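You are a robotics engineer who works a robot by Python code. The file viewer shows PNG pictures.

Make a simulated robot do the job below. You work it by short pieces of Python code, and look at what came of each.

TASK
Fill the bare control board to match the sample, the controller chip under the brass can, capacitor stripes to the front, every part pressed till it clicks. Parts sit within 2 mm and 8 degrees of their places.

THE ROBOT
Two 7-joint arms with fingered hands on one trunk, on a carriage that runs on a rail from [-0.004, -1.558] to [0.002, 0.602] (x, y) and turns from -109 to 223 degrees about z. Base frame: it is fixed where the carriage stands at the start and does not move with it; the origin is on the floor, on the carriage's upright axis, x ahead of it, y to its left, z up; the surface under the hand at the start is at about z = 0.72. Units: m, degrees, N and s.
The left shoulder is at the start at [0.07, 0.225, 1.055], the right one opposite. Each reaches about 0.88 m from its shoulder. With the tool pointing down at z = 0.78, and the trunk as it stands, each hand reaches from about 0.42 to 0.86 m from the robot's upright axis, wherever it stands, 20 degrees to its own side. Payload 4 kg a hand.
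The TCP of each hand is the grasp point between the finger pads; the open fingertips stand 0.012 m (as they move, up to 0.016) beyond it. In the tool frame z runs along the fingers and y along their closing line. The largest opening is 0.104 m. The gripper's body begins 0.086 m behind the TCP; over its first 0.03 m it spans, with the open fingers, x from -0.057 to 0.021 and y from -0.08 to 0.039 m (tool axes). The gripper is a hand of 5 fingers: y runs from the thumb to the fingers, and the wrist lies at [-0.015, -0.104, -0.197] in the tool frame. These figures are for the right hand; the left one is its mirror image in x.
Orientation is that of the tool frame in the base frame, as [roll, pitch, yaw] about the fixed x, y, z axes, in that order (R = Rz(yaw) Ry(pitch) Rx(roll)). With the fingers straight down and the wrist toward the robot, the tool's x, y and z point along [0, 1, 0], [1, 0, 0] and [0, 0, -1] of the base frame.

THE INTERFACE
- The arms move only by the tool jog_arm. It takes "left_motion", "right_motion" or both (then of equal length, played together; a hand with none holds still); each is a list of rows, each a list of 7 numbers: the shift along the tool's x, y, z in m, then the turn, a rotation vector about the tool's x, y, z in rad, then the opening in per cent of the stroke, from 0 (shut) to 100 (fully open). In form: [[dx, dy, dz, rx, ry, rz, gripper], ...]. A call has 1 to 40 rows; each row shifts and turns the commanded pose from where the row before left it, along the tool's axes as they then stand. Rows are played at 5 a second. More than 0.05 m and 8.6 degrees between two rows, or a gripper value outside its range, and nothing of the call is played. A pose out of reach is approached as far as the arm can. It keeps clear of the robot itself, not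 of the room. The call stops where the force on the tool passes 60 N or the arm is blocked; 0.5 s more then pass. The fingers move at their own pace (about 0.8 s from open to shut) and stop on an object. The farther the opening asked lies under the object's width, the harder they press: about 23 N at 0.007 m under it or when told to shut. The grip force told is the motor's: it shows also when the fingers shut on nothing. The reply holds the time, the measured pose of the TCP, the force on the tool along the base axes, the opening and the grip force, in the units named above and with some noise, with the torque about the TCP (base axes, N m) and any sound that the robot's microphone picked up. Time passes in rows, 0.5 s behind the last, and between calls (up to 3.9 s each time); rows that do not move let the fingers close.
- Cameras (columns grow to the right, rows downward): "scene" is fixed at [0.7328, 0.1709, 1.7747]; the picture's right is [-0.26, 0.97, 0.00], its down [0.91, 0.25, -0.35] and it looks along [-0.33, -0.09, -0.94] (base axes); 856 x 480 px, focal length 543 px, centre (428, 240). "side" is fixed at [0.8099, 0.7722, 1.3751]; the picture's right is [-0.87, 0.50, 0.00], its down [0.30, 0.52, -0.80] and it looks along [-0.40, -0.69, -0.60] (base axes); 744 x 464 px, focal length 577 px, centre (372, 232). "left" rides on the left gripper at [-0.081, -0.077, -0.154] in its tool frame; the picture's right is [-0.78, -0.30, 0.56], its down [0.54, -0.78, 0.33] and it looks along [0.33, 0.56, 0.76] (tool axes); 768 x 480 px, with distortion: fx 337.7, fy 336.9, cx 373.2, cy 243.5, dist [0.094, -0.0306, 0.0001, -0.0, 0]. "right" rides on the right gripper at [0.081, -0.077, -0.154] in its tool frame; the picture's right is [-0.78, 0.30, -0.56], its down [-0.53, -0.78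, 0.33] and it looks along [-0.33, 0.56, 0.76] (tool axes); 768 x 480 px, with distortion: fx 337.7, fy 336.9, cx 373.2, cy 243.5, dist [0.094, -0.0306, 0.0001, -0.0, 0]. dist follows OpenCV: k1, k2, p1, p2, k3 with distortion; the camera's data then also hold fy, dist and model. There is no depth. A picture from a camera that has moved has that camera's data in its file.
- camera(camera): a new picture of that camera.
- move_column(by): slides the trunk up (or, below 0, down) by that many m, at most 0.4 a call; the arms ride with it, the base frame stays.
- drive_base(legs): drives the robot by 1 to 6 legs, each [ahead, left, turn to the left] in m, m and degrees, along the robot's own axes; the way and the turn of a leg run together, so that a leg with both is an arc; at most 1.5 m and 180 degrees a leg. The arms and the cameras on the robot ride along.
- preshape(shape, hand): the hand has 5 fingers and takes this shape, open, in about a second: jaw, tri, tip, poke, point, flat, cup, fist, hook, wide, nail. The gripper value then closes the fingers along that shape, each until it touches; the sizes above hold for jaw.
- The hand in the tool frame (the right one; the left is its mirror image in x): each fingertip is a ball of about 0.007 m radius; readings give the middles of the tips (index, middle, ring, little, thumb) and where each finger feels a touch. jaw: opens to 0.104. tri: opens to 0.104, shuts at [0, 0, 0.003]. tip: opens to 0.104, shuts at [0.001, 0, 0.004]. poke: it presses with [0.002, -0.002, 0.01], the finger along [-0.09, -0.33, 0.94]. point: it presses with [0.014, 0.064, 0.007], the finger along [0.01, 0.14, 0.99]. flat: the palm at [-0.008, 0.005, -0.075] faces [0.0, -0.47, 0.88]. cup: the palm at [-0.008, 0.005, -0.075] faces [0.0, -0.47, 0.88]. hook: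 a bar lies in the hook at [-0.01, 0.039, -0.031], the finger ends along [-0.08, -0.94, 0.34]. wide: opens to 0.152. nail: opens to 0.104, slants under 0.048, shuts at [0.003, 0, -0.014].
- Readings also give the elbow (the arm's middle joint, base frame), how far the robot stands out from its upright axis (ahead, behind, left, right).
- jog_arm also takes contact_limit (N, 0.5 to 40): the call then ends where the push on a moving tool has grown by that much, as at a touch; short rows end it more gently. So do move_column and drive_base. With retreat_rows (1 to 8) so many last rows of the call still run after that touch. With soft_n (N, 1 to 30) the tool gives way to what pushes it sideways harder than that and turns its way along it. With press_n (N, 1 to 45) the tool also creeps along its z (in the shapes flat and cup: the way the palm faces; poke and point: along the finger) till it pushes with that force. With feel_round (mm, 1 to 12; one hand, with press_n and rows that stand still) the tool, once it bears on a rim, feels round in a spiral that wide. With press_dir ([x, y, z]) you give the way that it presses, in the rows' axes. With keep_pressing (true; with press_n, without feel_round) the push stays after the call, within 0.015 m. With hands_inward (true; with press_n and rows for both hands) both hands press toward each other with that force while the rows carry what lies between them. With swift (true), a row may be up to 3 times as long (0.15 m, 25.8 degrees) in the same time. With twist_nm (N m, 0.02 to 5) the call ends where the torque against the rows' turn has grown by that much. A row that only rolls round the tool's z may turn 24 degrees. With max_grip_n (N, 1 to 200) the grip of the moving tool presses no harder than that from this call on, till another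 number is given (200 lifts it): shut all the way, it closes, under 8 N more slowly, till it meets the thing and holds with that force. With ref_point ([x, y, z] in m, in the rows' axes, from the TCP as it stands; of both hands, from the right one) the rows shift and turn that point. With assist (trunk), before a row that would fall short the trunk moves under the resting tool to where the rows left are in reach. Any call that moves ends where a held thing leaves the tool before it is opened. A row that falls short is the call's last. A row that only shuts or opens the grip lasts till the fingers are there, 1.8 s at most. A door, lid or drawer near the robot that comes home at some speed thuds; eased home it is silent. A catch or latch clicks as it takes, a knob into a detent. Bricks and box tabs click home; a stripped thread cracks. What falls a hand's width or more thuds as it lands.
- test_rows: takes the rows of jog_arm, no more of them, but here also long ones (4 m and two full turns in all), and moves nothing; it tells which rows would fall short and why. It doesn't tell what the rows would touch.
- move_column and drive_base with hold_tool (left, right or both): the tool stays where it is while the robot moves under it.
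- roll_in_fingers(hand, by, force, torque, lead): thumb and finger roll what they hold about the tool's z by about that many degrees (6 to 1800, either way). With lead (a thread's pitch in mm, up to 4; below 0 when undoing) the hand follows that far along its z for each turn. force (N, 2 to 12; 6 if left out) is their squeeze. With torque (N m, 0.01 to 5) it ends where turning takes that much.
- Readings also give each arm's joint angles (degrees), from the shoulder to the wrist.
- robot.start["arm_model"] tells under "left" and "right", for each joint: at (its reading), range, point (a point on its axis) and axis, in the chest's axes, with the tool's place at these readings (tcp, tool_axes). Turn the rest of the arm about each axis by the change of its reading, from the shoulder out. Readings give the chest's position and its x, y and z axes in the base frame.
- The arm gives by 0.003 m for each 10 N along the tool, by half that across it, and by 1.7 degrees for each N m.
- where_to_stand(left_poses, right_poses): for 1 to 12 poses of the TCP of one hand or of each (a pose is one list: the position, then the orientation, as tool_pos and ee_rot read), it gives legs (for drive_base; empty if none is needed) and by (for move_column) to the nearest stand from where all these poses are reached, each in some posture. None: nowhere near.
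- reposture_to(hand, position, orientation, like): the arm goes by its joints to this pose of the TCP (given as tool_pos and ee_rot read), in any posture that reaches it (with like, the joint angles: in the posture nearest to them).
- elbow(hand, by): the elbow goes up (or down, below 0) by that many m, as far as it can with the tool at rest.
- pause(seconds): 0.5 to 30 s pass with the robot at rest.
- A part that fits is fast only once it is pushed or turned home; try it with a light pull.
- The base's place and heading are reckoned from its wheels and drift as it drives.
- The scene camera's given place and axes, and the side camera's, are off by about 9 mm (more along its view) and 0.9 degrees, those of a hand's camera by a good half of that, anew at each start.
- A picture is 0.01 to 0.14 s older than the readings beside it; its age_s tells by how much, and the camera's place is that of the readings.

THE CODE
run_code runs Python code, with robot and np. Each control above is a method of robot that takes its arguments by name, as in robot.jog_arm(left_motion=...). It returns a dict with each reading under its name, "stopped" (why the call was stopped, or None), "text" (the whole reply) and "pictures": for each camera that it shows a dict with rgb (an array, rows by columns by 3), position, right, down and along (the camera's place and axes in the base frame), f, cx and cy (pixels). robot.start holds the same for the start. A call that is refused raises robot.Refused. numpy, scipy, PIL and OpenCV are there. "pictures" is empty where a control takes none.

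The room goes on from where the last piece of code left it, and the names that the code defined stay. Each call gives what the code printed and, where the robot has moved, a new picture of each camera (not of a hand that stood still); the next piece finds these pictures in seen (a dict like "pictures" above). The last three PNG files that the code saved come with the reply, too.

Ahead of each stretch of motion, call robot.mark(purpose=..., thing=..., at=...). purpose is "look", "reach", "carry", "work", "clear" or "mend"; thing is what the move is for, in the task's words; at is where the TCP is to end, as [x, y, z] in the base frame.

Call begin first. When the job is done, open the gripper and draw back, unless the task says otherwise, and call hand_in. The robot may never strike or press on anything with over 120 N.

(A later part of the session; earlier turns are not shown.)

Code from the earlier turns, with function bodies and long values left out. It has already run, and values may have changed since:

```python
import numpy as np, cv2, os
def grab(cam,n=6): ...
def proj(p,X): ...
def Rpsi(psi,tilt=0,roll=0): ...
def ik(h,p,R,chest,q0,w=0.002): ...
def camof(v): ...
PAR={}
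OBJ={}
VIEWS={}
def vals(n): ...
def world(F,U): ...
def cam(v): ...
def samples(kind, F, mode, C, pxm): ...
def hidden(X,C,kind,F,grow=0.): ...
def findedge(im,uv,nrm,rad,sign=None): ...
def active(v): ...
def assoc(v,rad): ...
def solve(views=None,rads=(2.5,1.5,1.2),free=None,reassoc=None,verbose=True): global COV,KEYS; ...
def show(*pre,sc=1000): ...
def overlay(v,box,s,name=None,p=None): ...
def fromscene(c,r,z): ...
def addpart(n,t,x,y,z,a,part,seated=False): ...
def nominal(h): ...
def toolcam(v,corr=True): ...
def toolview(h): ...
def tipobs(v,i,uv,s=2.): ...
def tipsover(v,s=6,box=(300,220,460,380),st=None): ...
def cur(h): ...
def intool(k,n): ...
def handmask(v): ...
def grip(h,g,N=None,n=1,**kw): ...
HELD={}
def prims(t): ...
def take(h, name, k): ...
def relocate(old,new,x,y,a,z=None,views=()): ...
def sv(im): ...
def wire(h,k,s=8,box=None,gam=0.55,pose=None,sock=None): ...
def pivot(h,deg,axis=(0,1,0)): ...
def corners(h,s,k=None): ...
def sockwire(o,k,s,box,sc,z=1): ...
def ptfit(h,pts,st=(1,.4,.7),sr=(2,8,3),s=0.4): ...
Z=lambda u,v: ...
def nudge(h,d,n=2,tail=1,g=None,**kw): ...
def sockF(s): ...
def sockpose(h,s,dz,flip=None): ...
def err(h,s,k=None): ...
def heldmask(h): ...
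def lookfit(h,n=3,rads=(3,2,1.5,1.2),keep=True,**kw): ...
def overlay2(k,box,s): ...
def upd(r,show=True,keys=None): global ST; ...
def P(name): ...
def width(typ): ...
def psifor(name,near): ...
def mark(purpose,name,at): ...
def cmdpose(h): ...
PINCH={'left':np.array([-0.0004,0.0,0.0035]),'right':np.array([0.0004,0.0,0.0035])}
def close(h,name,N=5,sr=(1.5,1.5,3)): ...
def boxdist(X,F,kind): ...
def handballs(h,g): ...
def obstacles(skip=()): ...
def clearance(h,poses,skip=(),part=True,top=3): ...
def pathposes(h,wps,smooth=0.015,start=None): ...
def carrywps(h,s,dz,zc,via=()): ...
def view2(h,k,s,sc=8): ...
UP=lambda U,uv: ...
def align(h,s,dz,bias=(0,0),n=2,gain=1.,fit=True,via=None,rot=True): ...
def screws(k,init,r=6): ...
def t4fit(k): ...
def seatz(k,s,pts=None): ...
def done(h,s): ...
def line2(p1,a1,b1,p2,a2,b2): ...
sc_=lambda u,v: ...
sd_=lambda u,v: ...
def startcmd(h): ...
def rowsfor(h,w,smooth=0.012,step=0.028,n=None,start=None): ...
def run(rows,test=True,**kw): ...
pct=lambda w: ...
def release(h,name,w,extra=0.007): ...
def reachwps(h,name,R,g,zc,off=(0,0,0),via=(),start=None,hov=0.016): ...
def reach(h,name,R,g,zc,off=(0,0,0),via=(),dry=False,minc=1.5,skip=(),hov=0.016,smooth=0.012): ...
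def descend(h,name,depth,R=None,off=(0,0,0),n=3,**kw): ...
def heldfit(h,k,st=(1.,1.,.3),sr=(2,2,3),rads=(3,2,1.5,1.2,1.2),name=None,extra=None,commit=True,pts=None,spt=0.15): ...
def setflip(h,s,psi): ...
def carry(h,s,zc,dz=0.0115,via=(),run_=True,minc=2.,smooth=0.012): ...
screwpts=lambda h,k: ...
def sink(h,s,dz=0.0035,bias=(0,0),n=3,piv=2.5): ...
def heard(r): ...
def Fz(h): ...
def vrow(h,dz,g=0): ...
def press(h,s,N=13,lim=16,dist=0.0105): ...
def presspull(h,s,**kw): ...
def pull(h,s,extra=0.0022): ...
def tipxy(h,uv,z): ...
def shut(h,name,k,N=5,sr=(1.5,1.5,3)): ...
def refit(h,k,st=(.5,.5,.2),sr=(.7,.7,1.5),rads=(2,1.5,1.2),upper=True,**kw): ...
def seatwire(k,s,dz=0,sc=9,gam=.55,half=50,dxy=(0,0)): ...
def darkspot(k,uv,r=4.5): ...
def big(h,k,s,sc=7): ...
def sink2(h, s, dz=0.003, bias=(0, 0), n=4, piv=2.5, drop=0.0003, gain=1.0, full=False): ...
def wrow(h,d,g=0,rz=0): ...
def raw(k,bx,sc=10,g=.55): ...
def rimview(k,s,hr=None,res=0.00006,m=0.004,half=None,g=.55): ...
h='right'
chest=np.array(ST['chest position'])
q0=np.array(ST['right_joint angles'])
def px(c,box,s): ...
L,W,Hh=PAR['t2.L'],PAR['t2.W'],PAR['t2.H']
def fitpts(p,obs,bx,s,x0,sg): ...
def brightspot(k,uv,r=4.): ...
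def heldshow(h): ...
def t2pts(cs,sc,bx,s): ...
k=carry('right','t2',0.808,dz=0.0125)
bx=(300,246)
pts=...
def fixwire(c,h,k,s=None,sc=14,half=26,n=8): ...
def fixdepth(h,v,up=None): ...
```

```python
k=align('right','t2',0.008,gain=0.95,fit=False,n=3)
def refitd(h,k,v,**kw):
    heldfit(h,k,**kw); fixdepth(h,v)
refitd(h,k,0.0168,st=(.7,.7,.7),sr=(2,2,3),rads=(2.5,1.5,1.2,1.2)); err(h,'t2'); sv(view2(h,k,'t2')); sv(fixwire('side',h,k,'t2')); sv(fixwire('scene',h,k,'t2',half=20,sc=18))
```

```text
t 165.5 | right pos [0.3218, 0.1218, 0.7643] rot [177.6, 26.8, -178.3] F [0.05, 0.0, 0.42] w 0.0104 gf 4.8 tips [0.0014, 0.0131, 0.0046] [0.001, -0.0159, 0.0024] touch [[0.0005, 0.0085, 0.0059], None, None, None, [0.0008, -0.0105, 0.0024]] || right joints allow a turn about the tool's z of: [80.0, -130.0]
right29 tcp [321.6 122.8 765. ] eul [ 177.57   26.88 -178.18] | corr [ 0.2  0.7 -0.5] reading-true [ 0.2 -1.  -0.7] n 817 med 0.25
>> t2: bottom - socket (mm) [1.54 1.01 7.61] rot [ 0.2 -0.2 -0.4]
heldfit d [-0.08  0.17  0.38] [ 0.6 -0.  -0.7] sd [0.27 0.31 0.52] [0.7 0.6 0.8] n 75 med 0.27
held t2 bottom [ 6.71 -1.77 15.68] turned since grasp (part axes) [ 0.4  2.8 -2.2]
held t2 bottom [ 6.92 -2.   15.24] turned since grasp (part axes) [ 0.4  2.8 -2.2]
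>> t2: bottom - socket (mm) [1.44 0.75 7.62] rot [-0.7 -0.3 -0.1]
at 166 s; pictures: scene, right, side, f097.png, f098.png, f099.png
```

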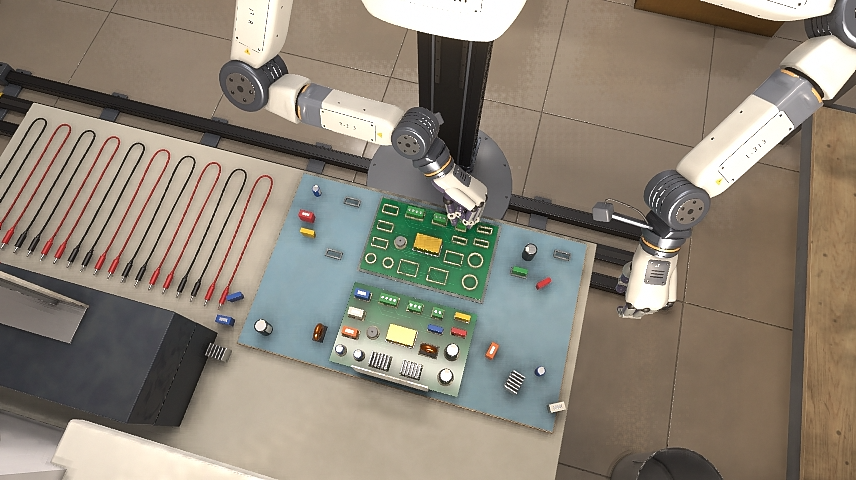

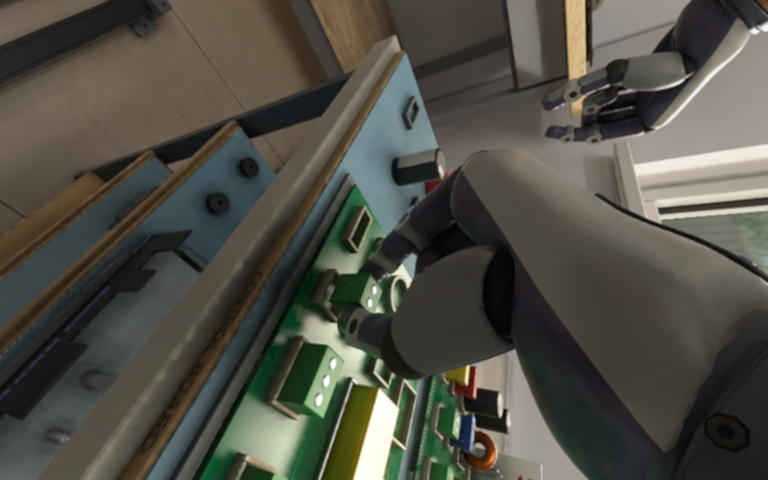

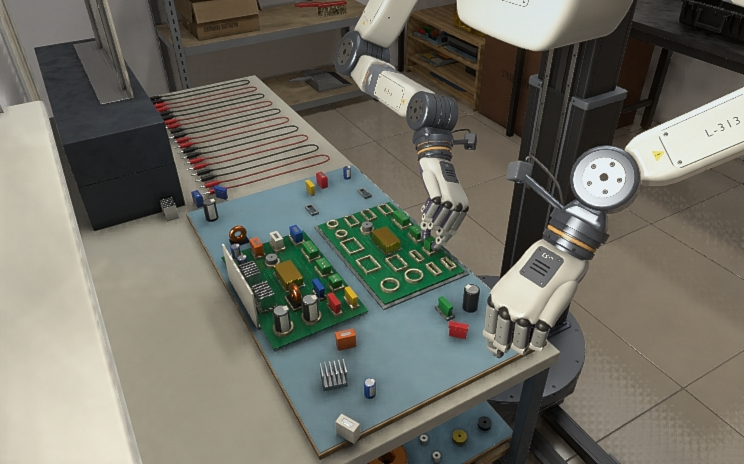

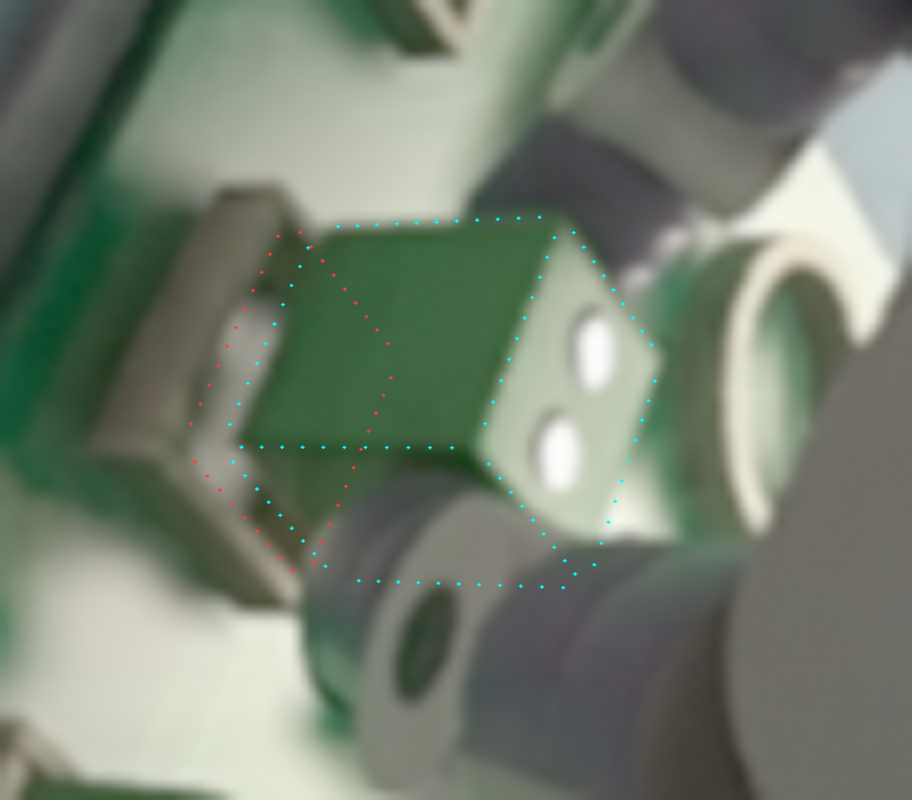

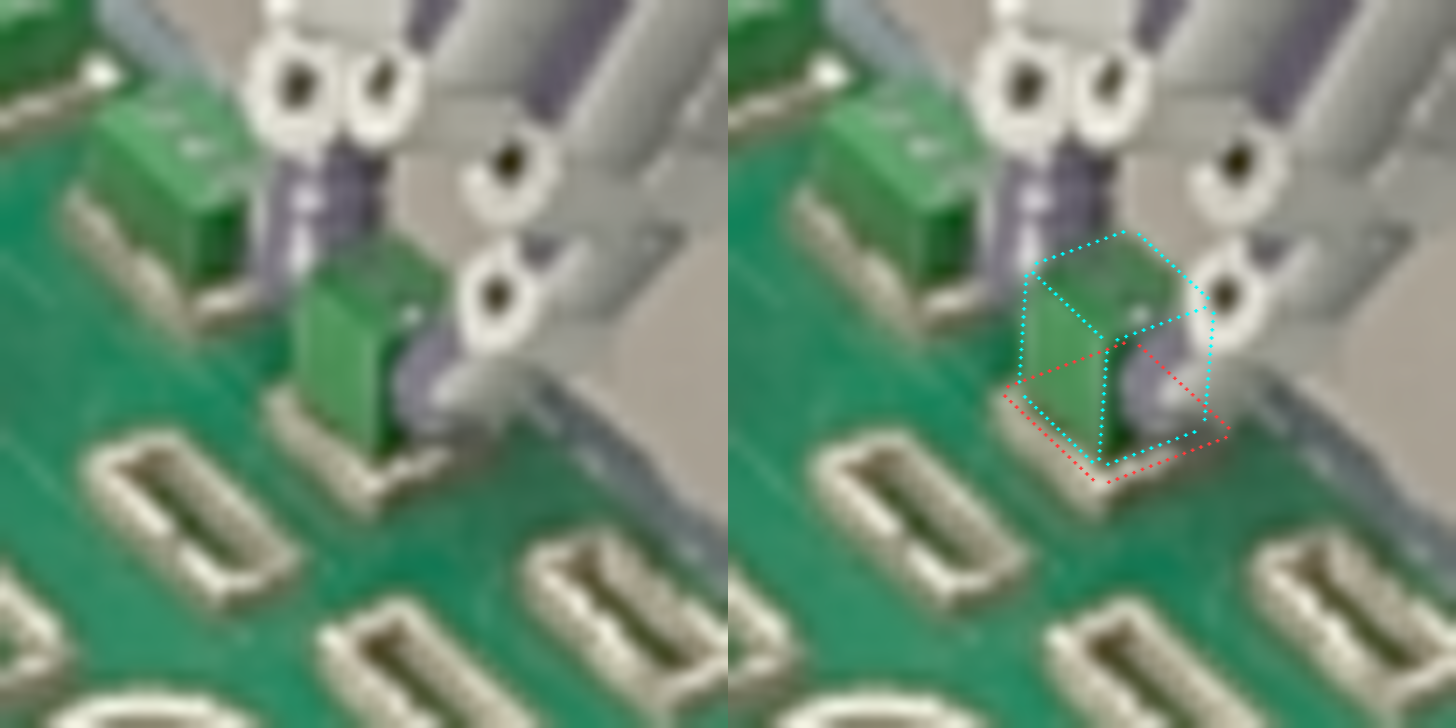

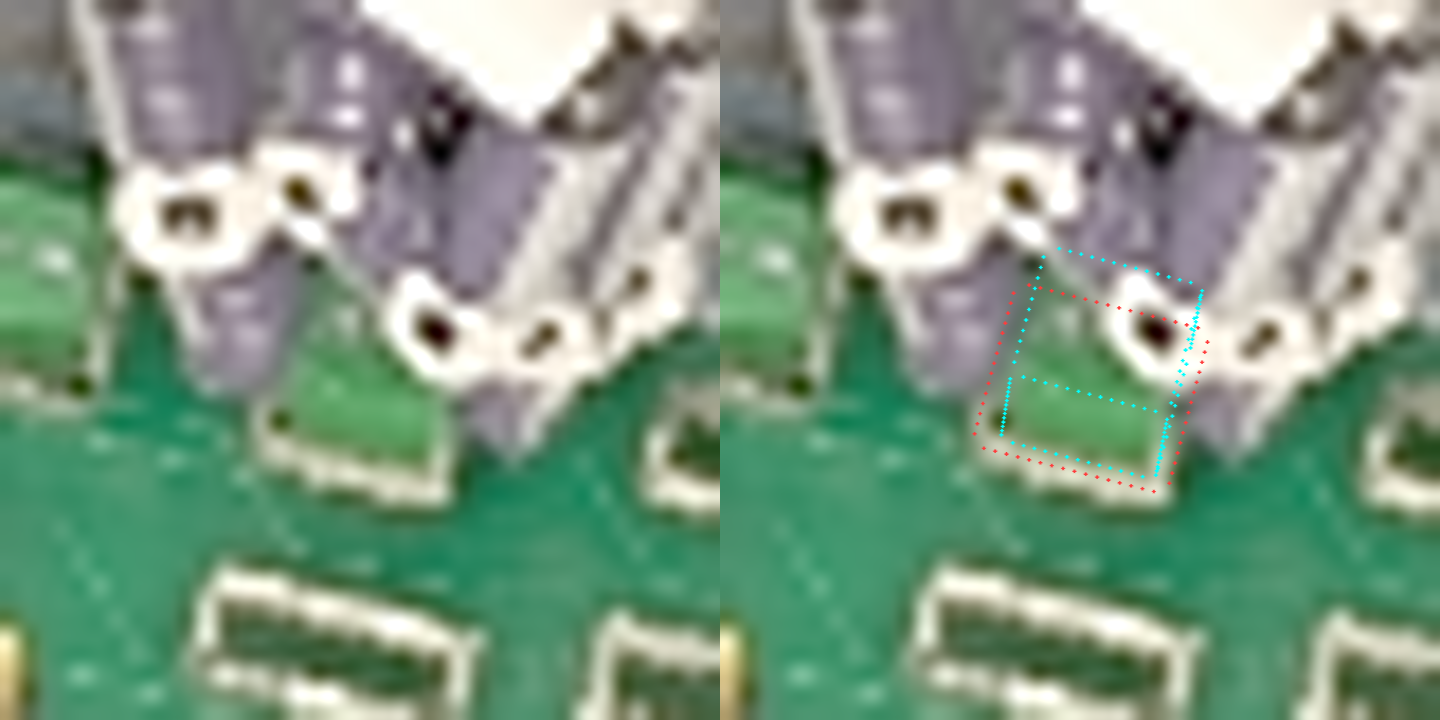

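```python
k=align('right','t2',0.0066,gain=0.9,fit=False,n=2,rot=False)
refitd(h,k,0.0168,st=(.5,.5,.5),sr=(1,1,2),rads=(2,1.5,1.2,1.2)); err(h,'t2'); sv(view2(h,k,'t2')); sv(fixwire('side',h,k,'t2')); sv(fixwire('scene',h,k,'t2',half=20,sc=18))
```

```text
t 166.5 | right pos [0.32, 0.1221, 0.7641] rot [177.5, 26.9, -177.7] F [-0.17, -0.28, -0.33] w 0.0103 gf 4.7 tips [0.0014, 0.0131, 0.0046] [0.001, -0.0159, 0.0024] touch [[0.0006, 0.0076, 0.0046], None, None, None, [0.001, -0.0099, 0.0023]] || right joints allow a turn about the tool's z of: [80.0, -130.0]
right30 tcp [319.3 122.5 763.9] eul [ 177.59   26.86 -177.71] | corr [ 0.1 -0.   0.1] reading-true [ 0.7 -0.4  0.2] n 768 med 0.28
>> t2: bottom - socket (mm) [-0.9   0.45  6.53] rot [-0.7 -0.3  0.4]
heldfit d [ 0.07 -0.13  0.09] [0.3 0.6 0.5] sd [0.2  0.25 0.39] [0.6 0.6 0.8] n 67 med 0.24
held t2 bottom [ 7.13 -2.12 15.24] turned since grasp (part axes) [ 1.   2.9 -2.8]
held t2 bottom [ 7.2  -2.19 15.09] turned since grasp (part axes) [ 1.   2.9 -2.8]
>> t2: bottom - socket (mm) [-1.21  0.23  6.53] rot [-0.7  0.3 -0.2]
at 167 s; pictures: scene, side, f101.png, f102.png, f103.png
```

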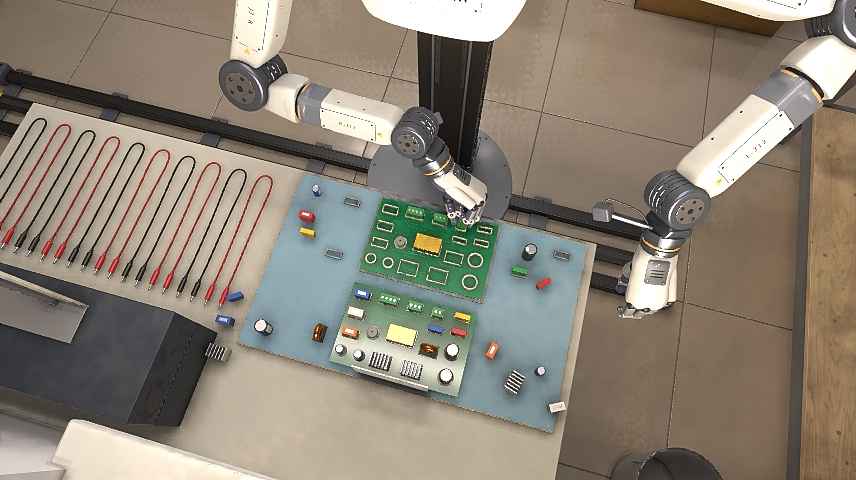

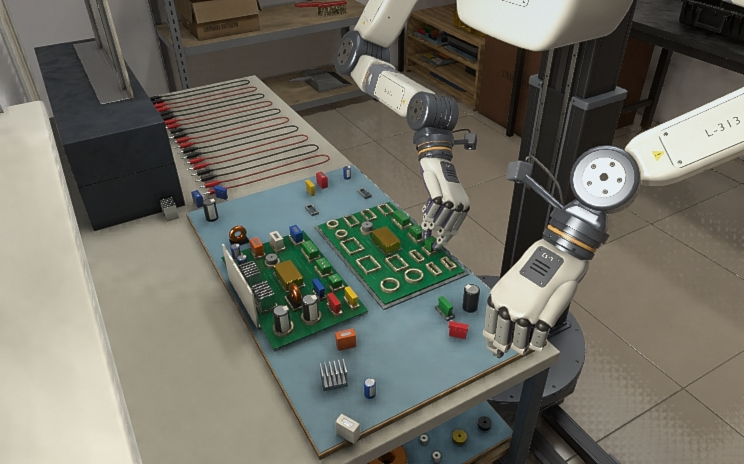

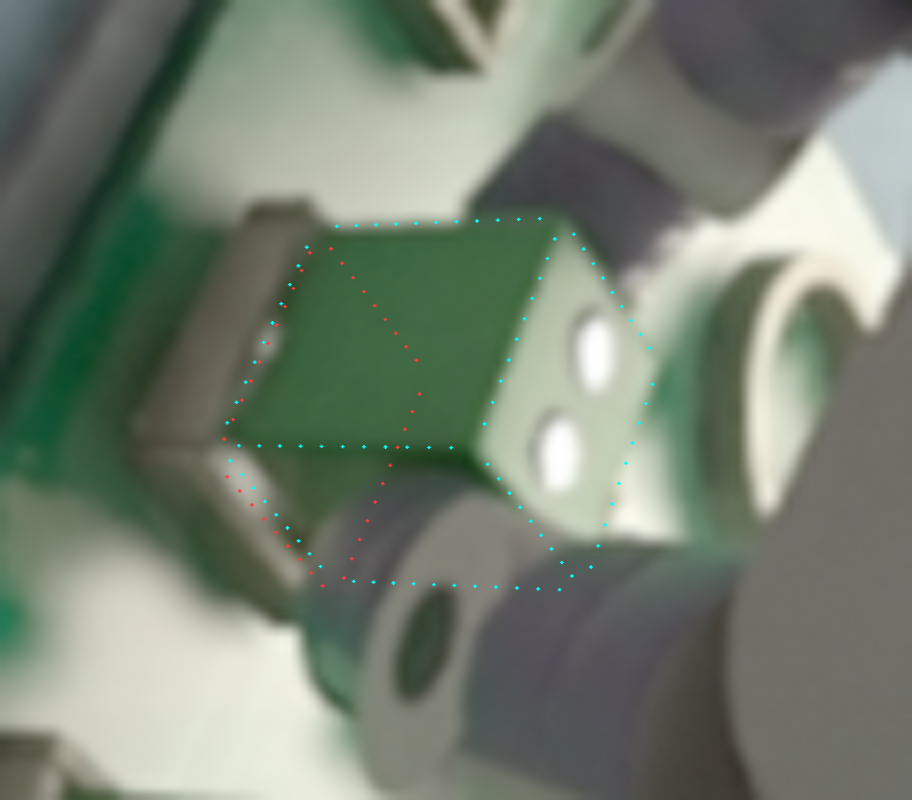

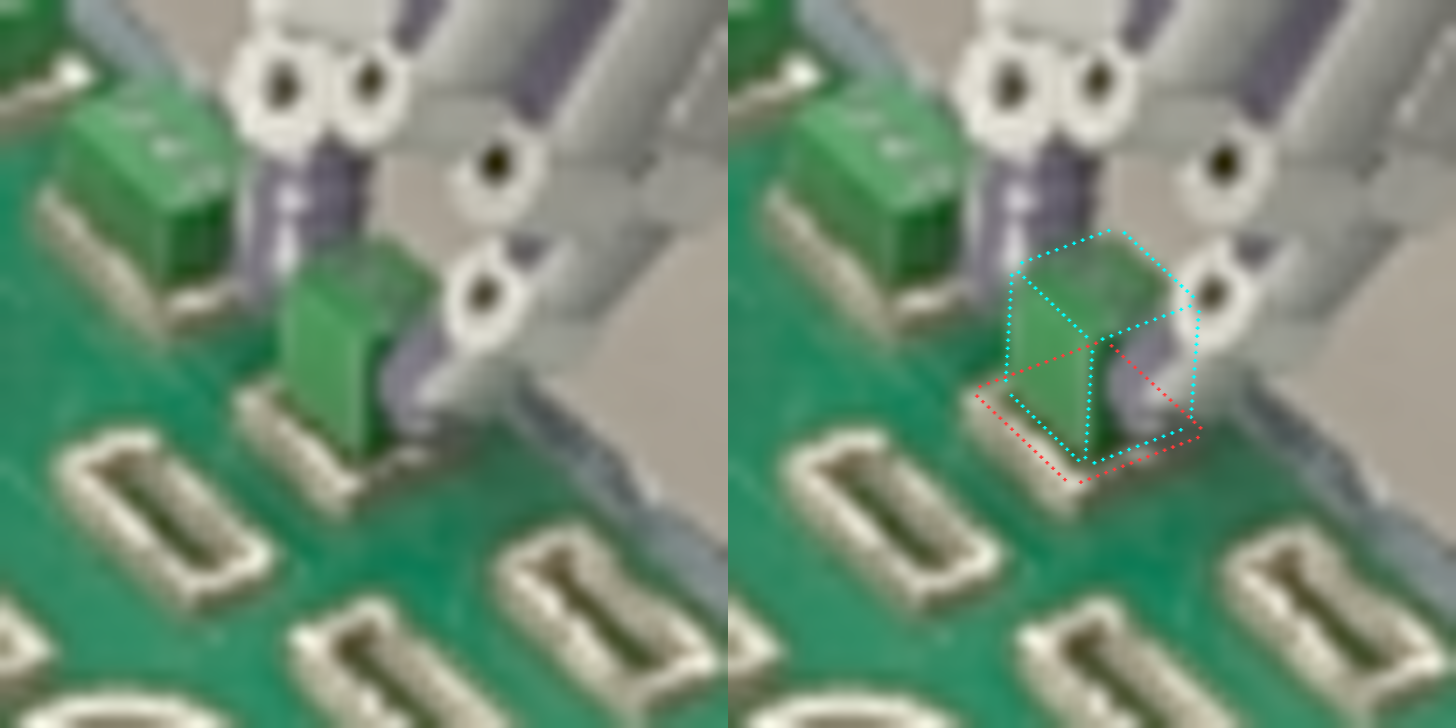

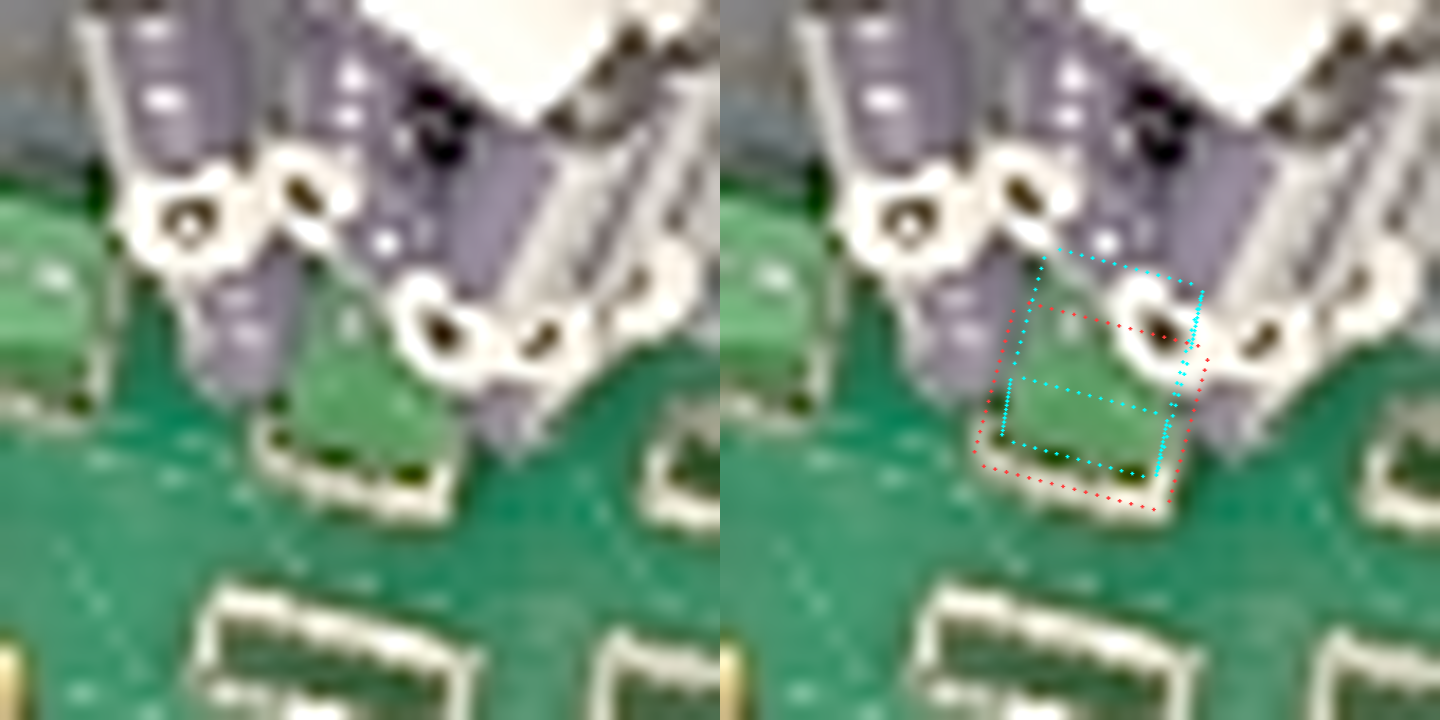

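```python
mark('work','t2',cur(h)[0]-[0,0,0.0035])
r=run({h:[wrow(h,(0.35,-0.1,-0.3)),wrow(h,(0,0,-1.0)),wrow(h,(0,0,-1.0)),wrow(h,(0,0,-1.0)),[0]*7,[0]*7]},test=False)
k=lookfit(h,keep=False); refitd(h,k,0.0168,st=(.5,.5,.5),sr=(1,3,2),rads=(2.5,1.5,1.2,1.2),extra=UP); err(h,'t2'); sv(view2(h,k,'t2')); sv(fixwire('side',h,k,'t2'))
```

```text
t 167.8 | right pos [0.3195, 0.1218, 0.7615] rot [177.6, 26.9, -177.7] F [-0.63, -0.34, -0.08] w 0.0102 gf 4.8 tips [0.0005, 0.0122, 0.005] [0.001, -0.0159, 0.0024] touch [[0.0016, 0.0079, 0.0049], None, None, None, [0.0016, -0.0105, 0.0029]] || right joints allow a turn about the tool's z of: [80.0, -120.0]
right31 tcp [319.2 122.1 761. ] eul [ 177.66   26.76 -177.69] | corr [-0.6  0.5 -0.9] reading-true [ 0.3 -0.3  0.5] n 762 med 0.29
heldfit d [-0.26 -0.13 -0.05] [-0.3 -0.5 -1. ] sd [0.24 0.26 0.4 ] [0.8 0.8 1. ] n 40 med 0.17
held t2 bottom [ 6.79 -2.39 15.11] turned since grasp (part axes) [ 0.4  3.  -1.7]
held t2 bottom [ 6.69 -2.28 15.33] turned since grasp (part axes) [ 0.4  3.  -1.7]
>> t2: bottom - socket (mm) [-0.71 -0.21  3.67] rot [-0.9 -0.2  0.9]
at 168 s; pictures: scene, right, side, f104.png, f105.png
```

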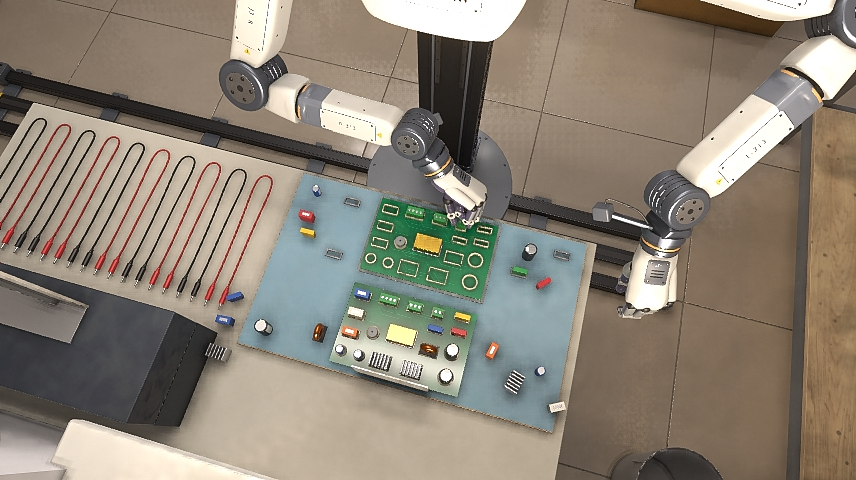

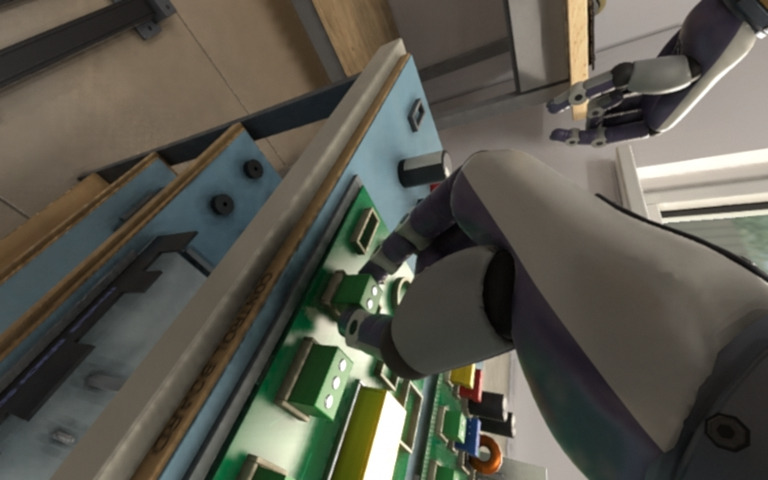

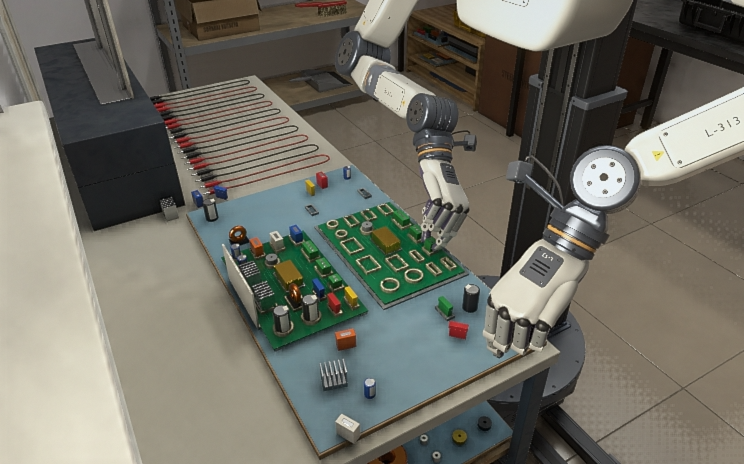

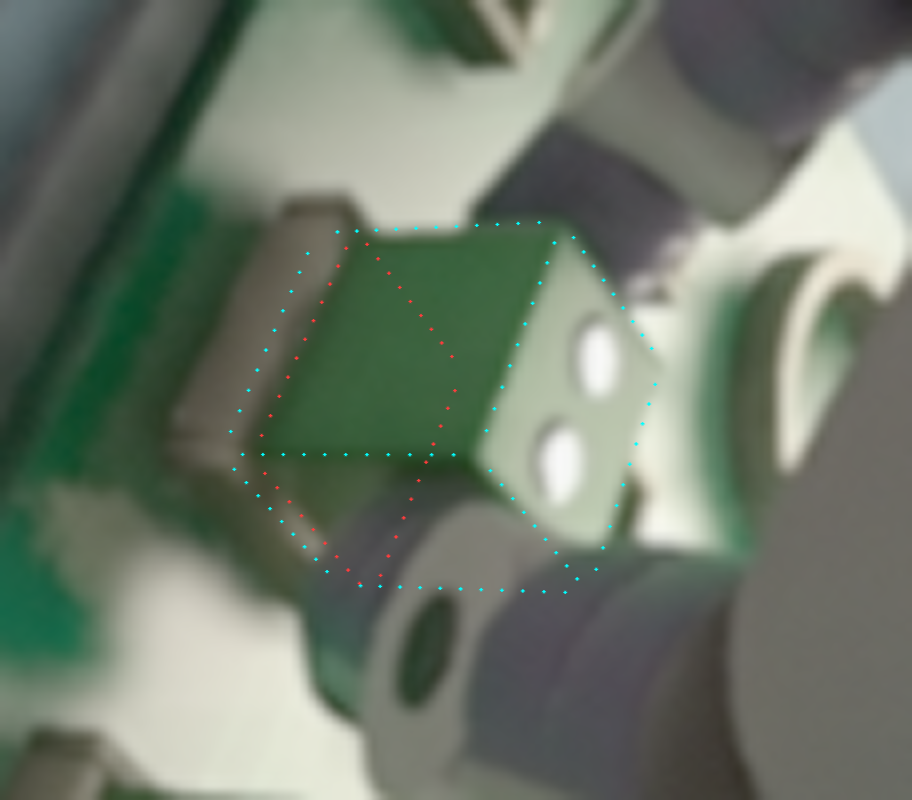

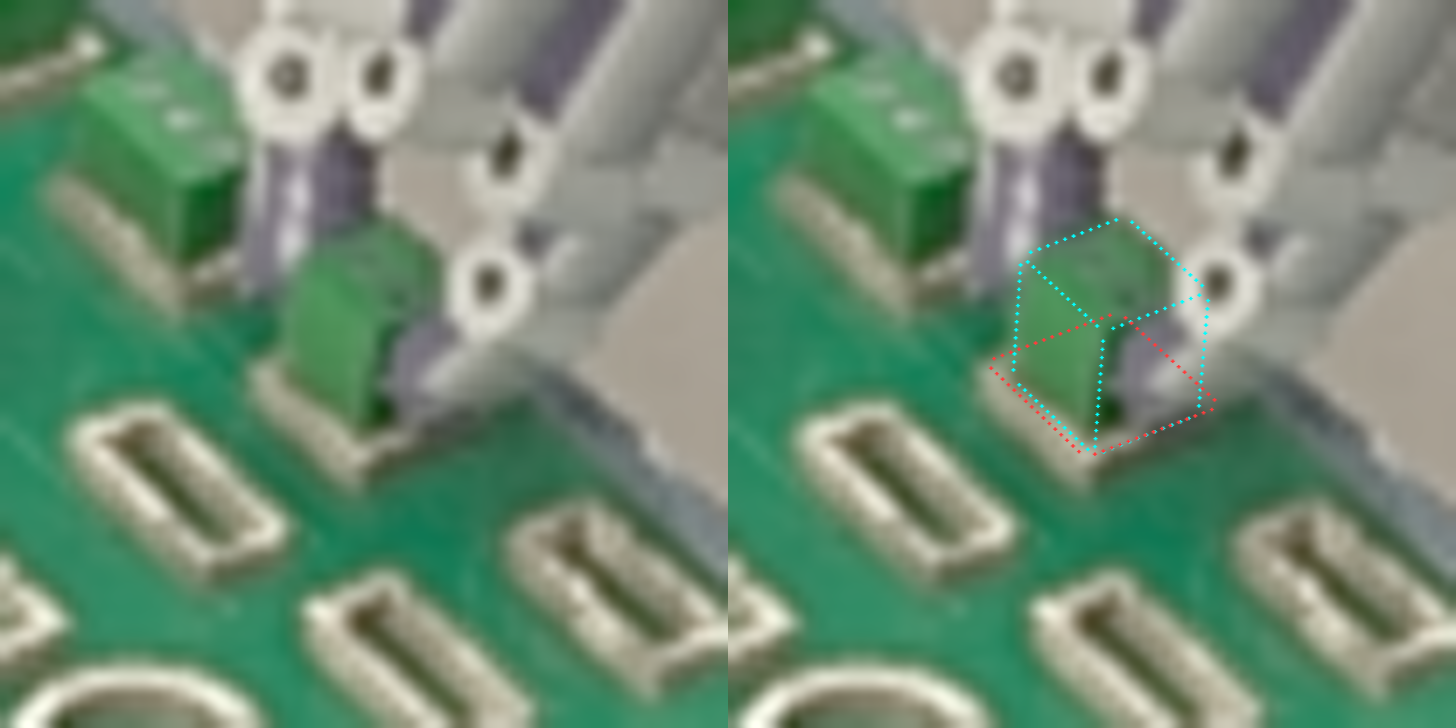

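```python
k,ok=presspull('right','t2'); print(ok)
```

```text
t 169.7 | right pos [0.3198, 0.1218, 0.7568] rot [177.3, 27.2, -177.8] F [-0.5, -1.8, 12.4] w 0.01 gf 13.4 tips [0.0002, 0.0127, 0.0041] [0.0001, -0.0148, 0.0037] touch [[0.0013, 0.0075, 0.0034], None, None, None, [0.0005, -0.0105, 0.0024]] || right joints allow a turn about the tool's z of: [80.0, -120.0] || heard: snap
t 170.7 | right pos [0.3195, 0.12, 0.7588] rot [177.7, 26.8, -177.7] F [0.6, 0.42, -1.88] w 0.01 gf 12.2 tips [0.0002, 0.0127, 0.0041] [0.0001, -0.0148, 0.0037] touch [[0.0009, 0.0089, 0.0035], None, None, None, [-0.0003, -0.0104, 0.0029]] || right joints allow a turn about the tool's z of: [80.0, -120.0]
right32 tcp [319.5 121.9 757.8] eul [ 177.67   26.84 -177.68] | corr [-0.7 -0.3 -1.2] reading-true [-0.  -1.9  1. ] n 748 med 0.31
True
at 171 s; pictures: scene, side, f106.png
```

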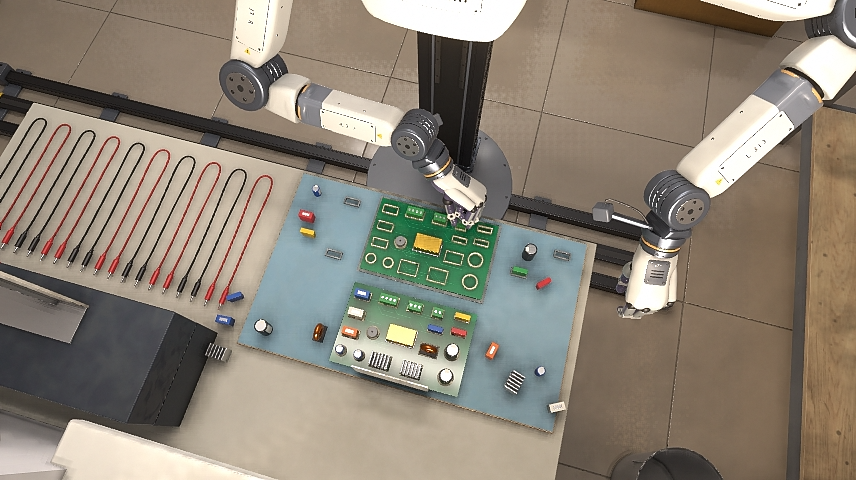

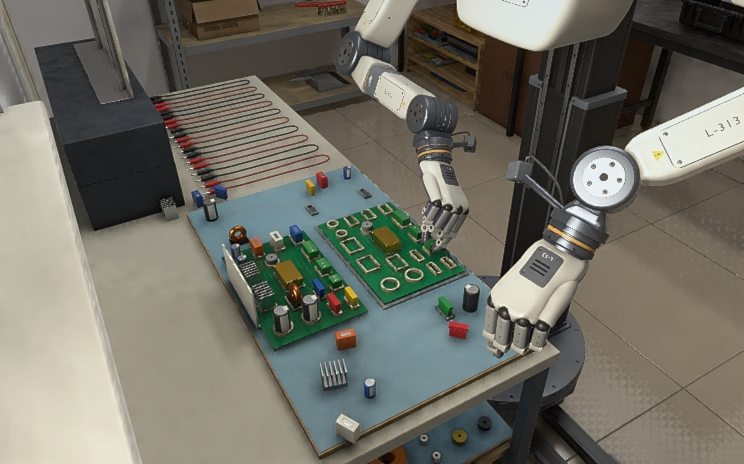

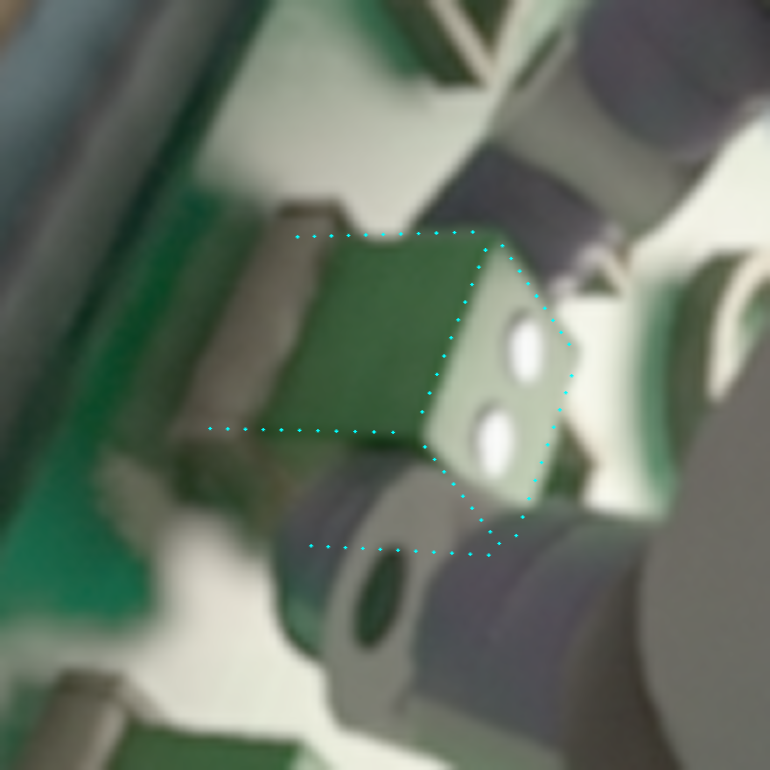

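```python
done('right','t2'); release('right','t2',0.018,0.004)
print(P('yellow'),{q:round(PAR[q],4) for q in PAR if q.startswith('fuse')})
def testpath(h,wps,st=None,step=0.05):
    rows=rowsfor(h,wps,0.0,step=step,start=st or startcmd(h)); 
    if len(rows)>40: rows=rowsfor(h,wps,0.0,n=40,start=st or startcmd(h))
    print(robot.test_rows(**{h+'_motion':rows})['text'][:500])
Ry=Rpsi(psifor('yellow',0)); xy=P('yellow')[0]; F=sockF('yellow')
t=cur(h)[0]
testpath(h,[(t+[0,0,0.04],None,None),(np.r_[xy,0.80],Ry,20),(np.r_[xy,0.755],Ry,20),(np.r_[xy,0.80],Ry,0),(np.r_[F[:2],0.80],Rpsi(0),0),(np.r_[F[:2],0.758],Rpsi(0),0)])
q,e,m=ik(h,np.r_[F[:2],0.76],Rpsi(0),chest,q0); print(np.round(q),e,m)
```

```text
t 172.4 | right pos [0.3192, 0.1215, 0.7597] rot [177.5, 26.9, -177.8] F [0.05, 0.28, -0.48] w 0.0208 gf 0.0 tips [0.0003, 0.0182, 0.0037] [-0.0006, -0.0191, 0.0031] touch None || right joints allow a turn about the tool's z of: [80.0, -120.0]
(array([ 0.41915038, -0.1758735 ]), np.float64(0.7328895335419454), np.float64(0.7576241267823854), np.float64(90.50192632889795), 'fuse') {'fuse.L': np.float64(0.0258), 'fuse.H': np.float64(0.0247), 'fuse.gl': np.float64(0.001), 'fuse.W': np.float64(0.0079), 'fuse.gw': np.float64(0.0009), 'fuse.L2': np.float64(0.0284), 'fuse.W2': np.float64(0.0092), 'fuse.H1': np.float64(0.016)}
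every row is in reach
right fingertips at the last pose, as now bent (base frame): [[0.334, 0.168, 0.754], [0.312, 0.16, 0.808], [0.31, 0.143, 0.816], [0.307, 0.132, 0.822], [0.297, 0.168, 0.755]]
[ 17.  -7. -80.  91. -22. -95.  78.] 0.00034966677306357864 15.612462945726591
at 172 s; pictures: scene, right, side
```

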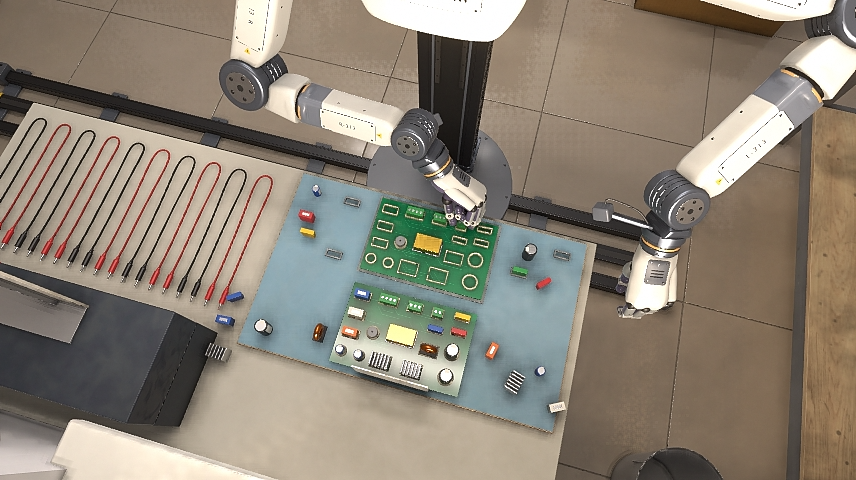

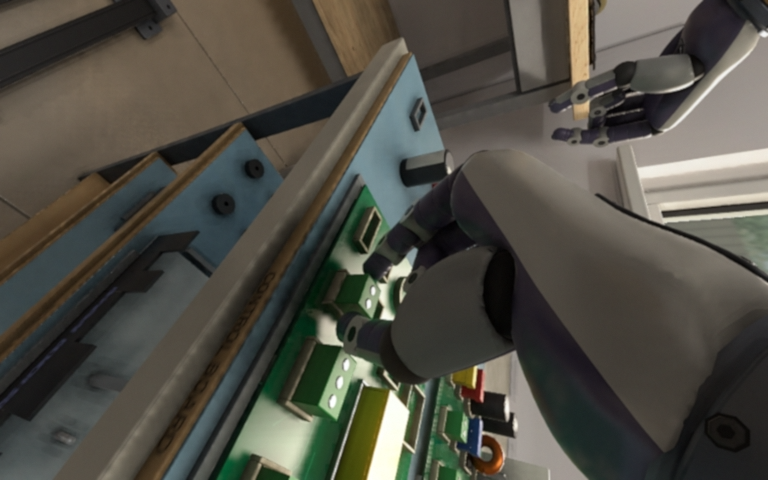

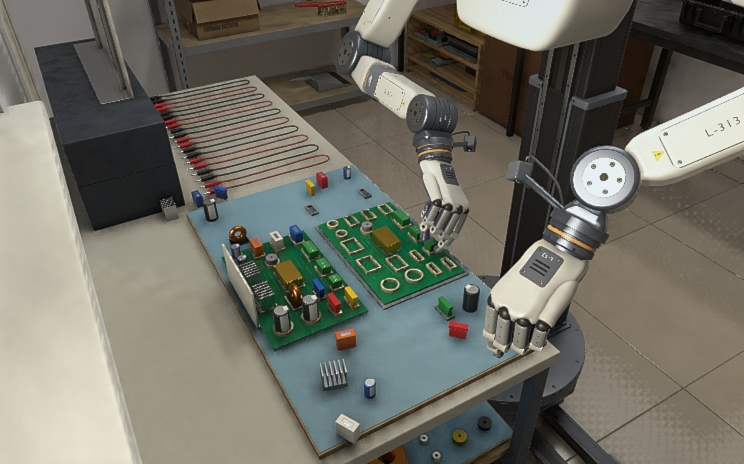

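```python
xy,zb,zt,a,typ=P('yellow'); print(P('redr'))
for g in (0.014,0.016,0.019):
  for d in (0.0045,0.006):
    p=np.r_[xy,zt-d]-Ry@PINCH[h]; print(g,d,end=' '); clearance(h,[(p+[0,0,dz],Ry,g) for dz in (0,0.003,0.006,0.01,0.015,0.02)],skip=['P_yellow'])
```

```text
(array([ 0.38518719, -0.19108971]), np.float64(0.7328895335419454), np.float64(0.7586486033369151), np.float64(90.39392174907046), 'relay')
0.014 0.0045 clearance right [(2.1, 'P_redr', (0, 7)), (11.1, 'mat', (0, 6)), (55.5, 'P_scR', (0, 10))]
0.014 0.006 clearance right [(1.5, 'P_redr', (0, 7)), (9.6, 'mat', (0, 6)), (54.5, 'P_scR', (0, 10))]
0.016 0.0045 clearance right [(1.4, 'P_redr', (0, 7)), (11.1, 'mat', (0, 6)), (55.3, 'P_scR', (0, 8))]
0.016 0.006 clearance right [(0.7, 'P_redr', (0, 7)), (9.6, 'mat', (0, 6)), (54.5, 'P_scR', (0, 10))]
0.019 0.0045 clearance right [(0.3, 'P_redr', (0, 7)), (11.1, 'mat', (0, 6)), (54.1, 'P_scR', (0, 8))]
0.019 0.006 clearance right [(-0.6, 'P_redr', (0, 7)), (9.6, 'mat', (0, 6)), (53.8, 'P_scR', (0, 8))]
at 172 s; pictures: none, as the robot has not moved
```

```python
k=reach('right','yellow',Ry,pct(0.0145),0.800,off=(0.0005,0.001,0),hov=0.014,skip=['B_t2','B_t3'])
```

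```text
clearance right [(7.0, 'P_yellow.top', (50, 6)), (8.0, 'P_redr', (50, 6)), (12.7, 'mat', (0, 6))]
t 176.9 | right pos [0.4164, -0.176, 0.7724] rot [-179.8, 0.2, 90.6] F [0.1, -0.5, 0.6] w 0.0143 gf 0.0 tips [-0.0003, 0.0157, 0.0035] [0.0006, -0.0155, 0.0035] touch None || right joints allow a turn about the tool's z of: [90.0, -250.0]
right33 tcp [ 417.2 -174.8  772.5] eul [-1.7976e+02  1.5000e-01  9.0630e+01] | corr [0.6 0.9 0.5] reading-true [-0.8 -1.2 -0.1] n 822 med 0.24
top in tool (array([-1.1,  1.9, 23.6]), np.float64(-0.3))
at 177 s; pictures: scene, right, side, f107.png
```

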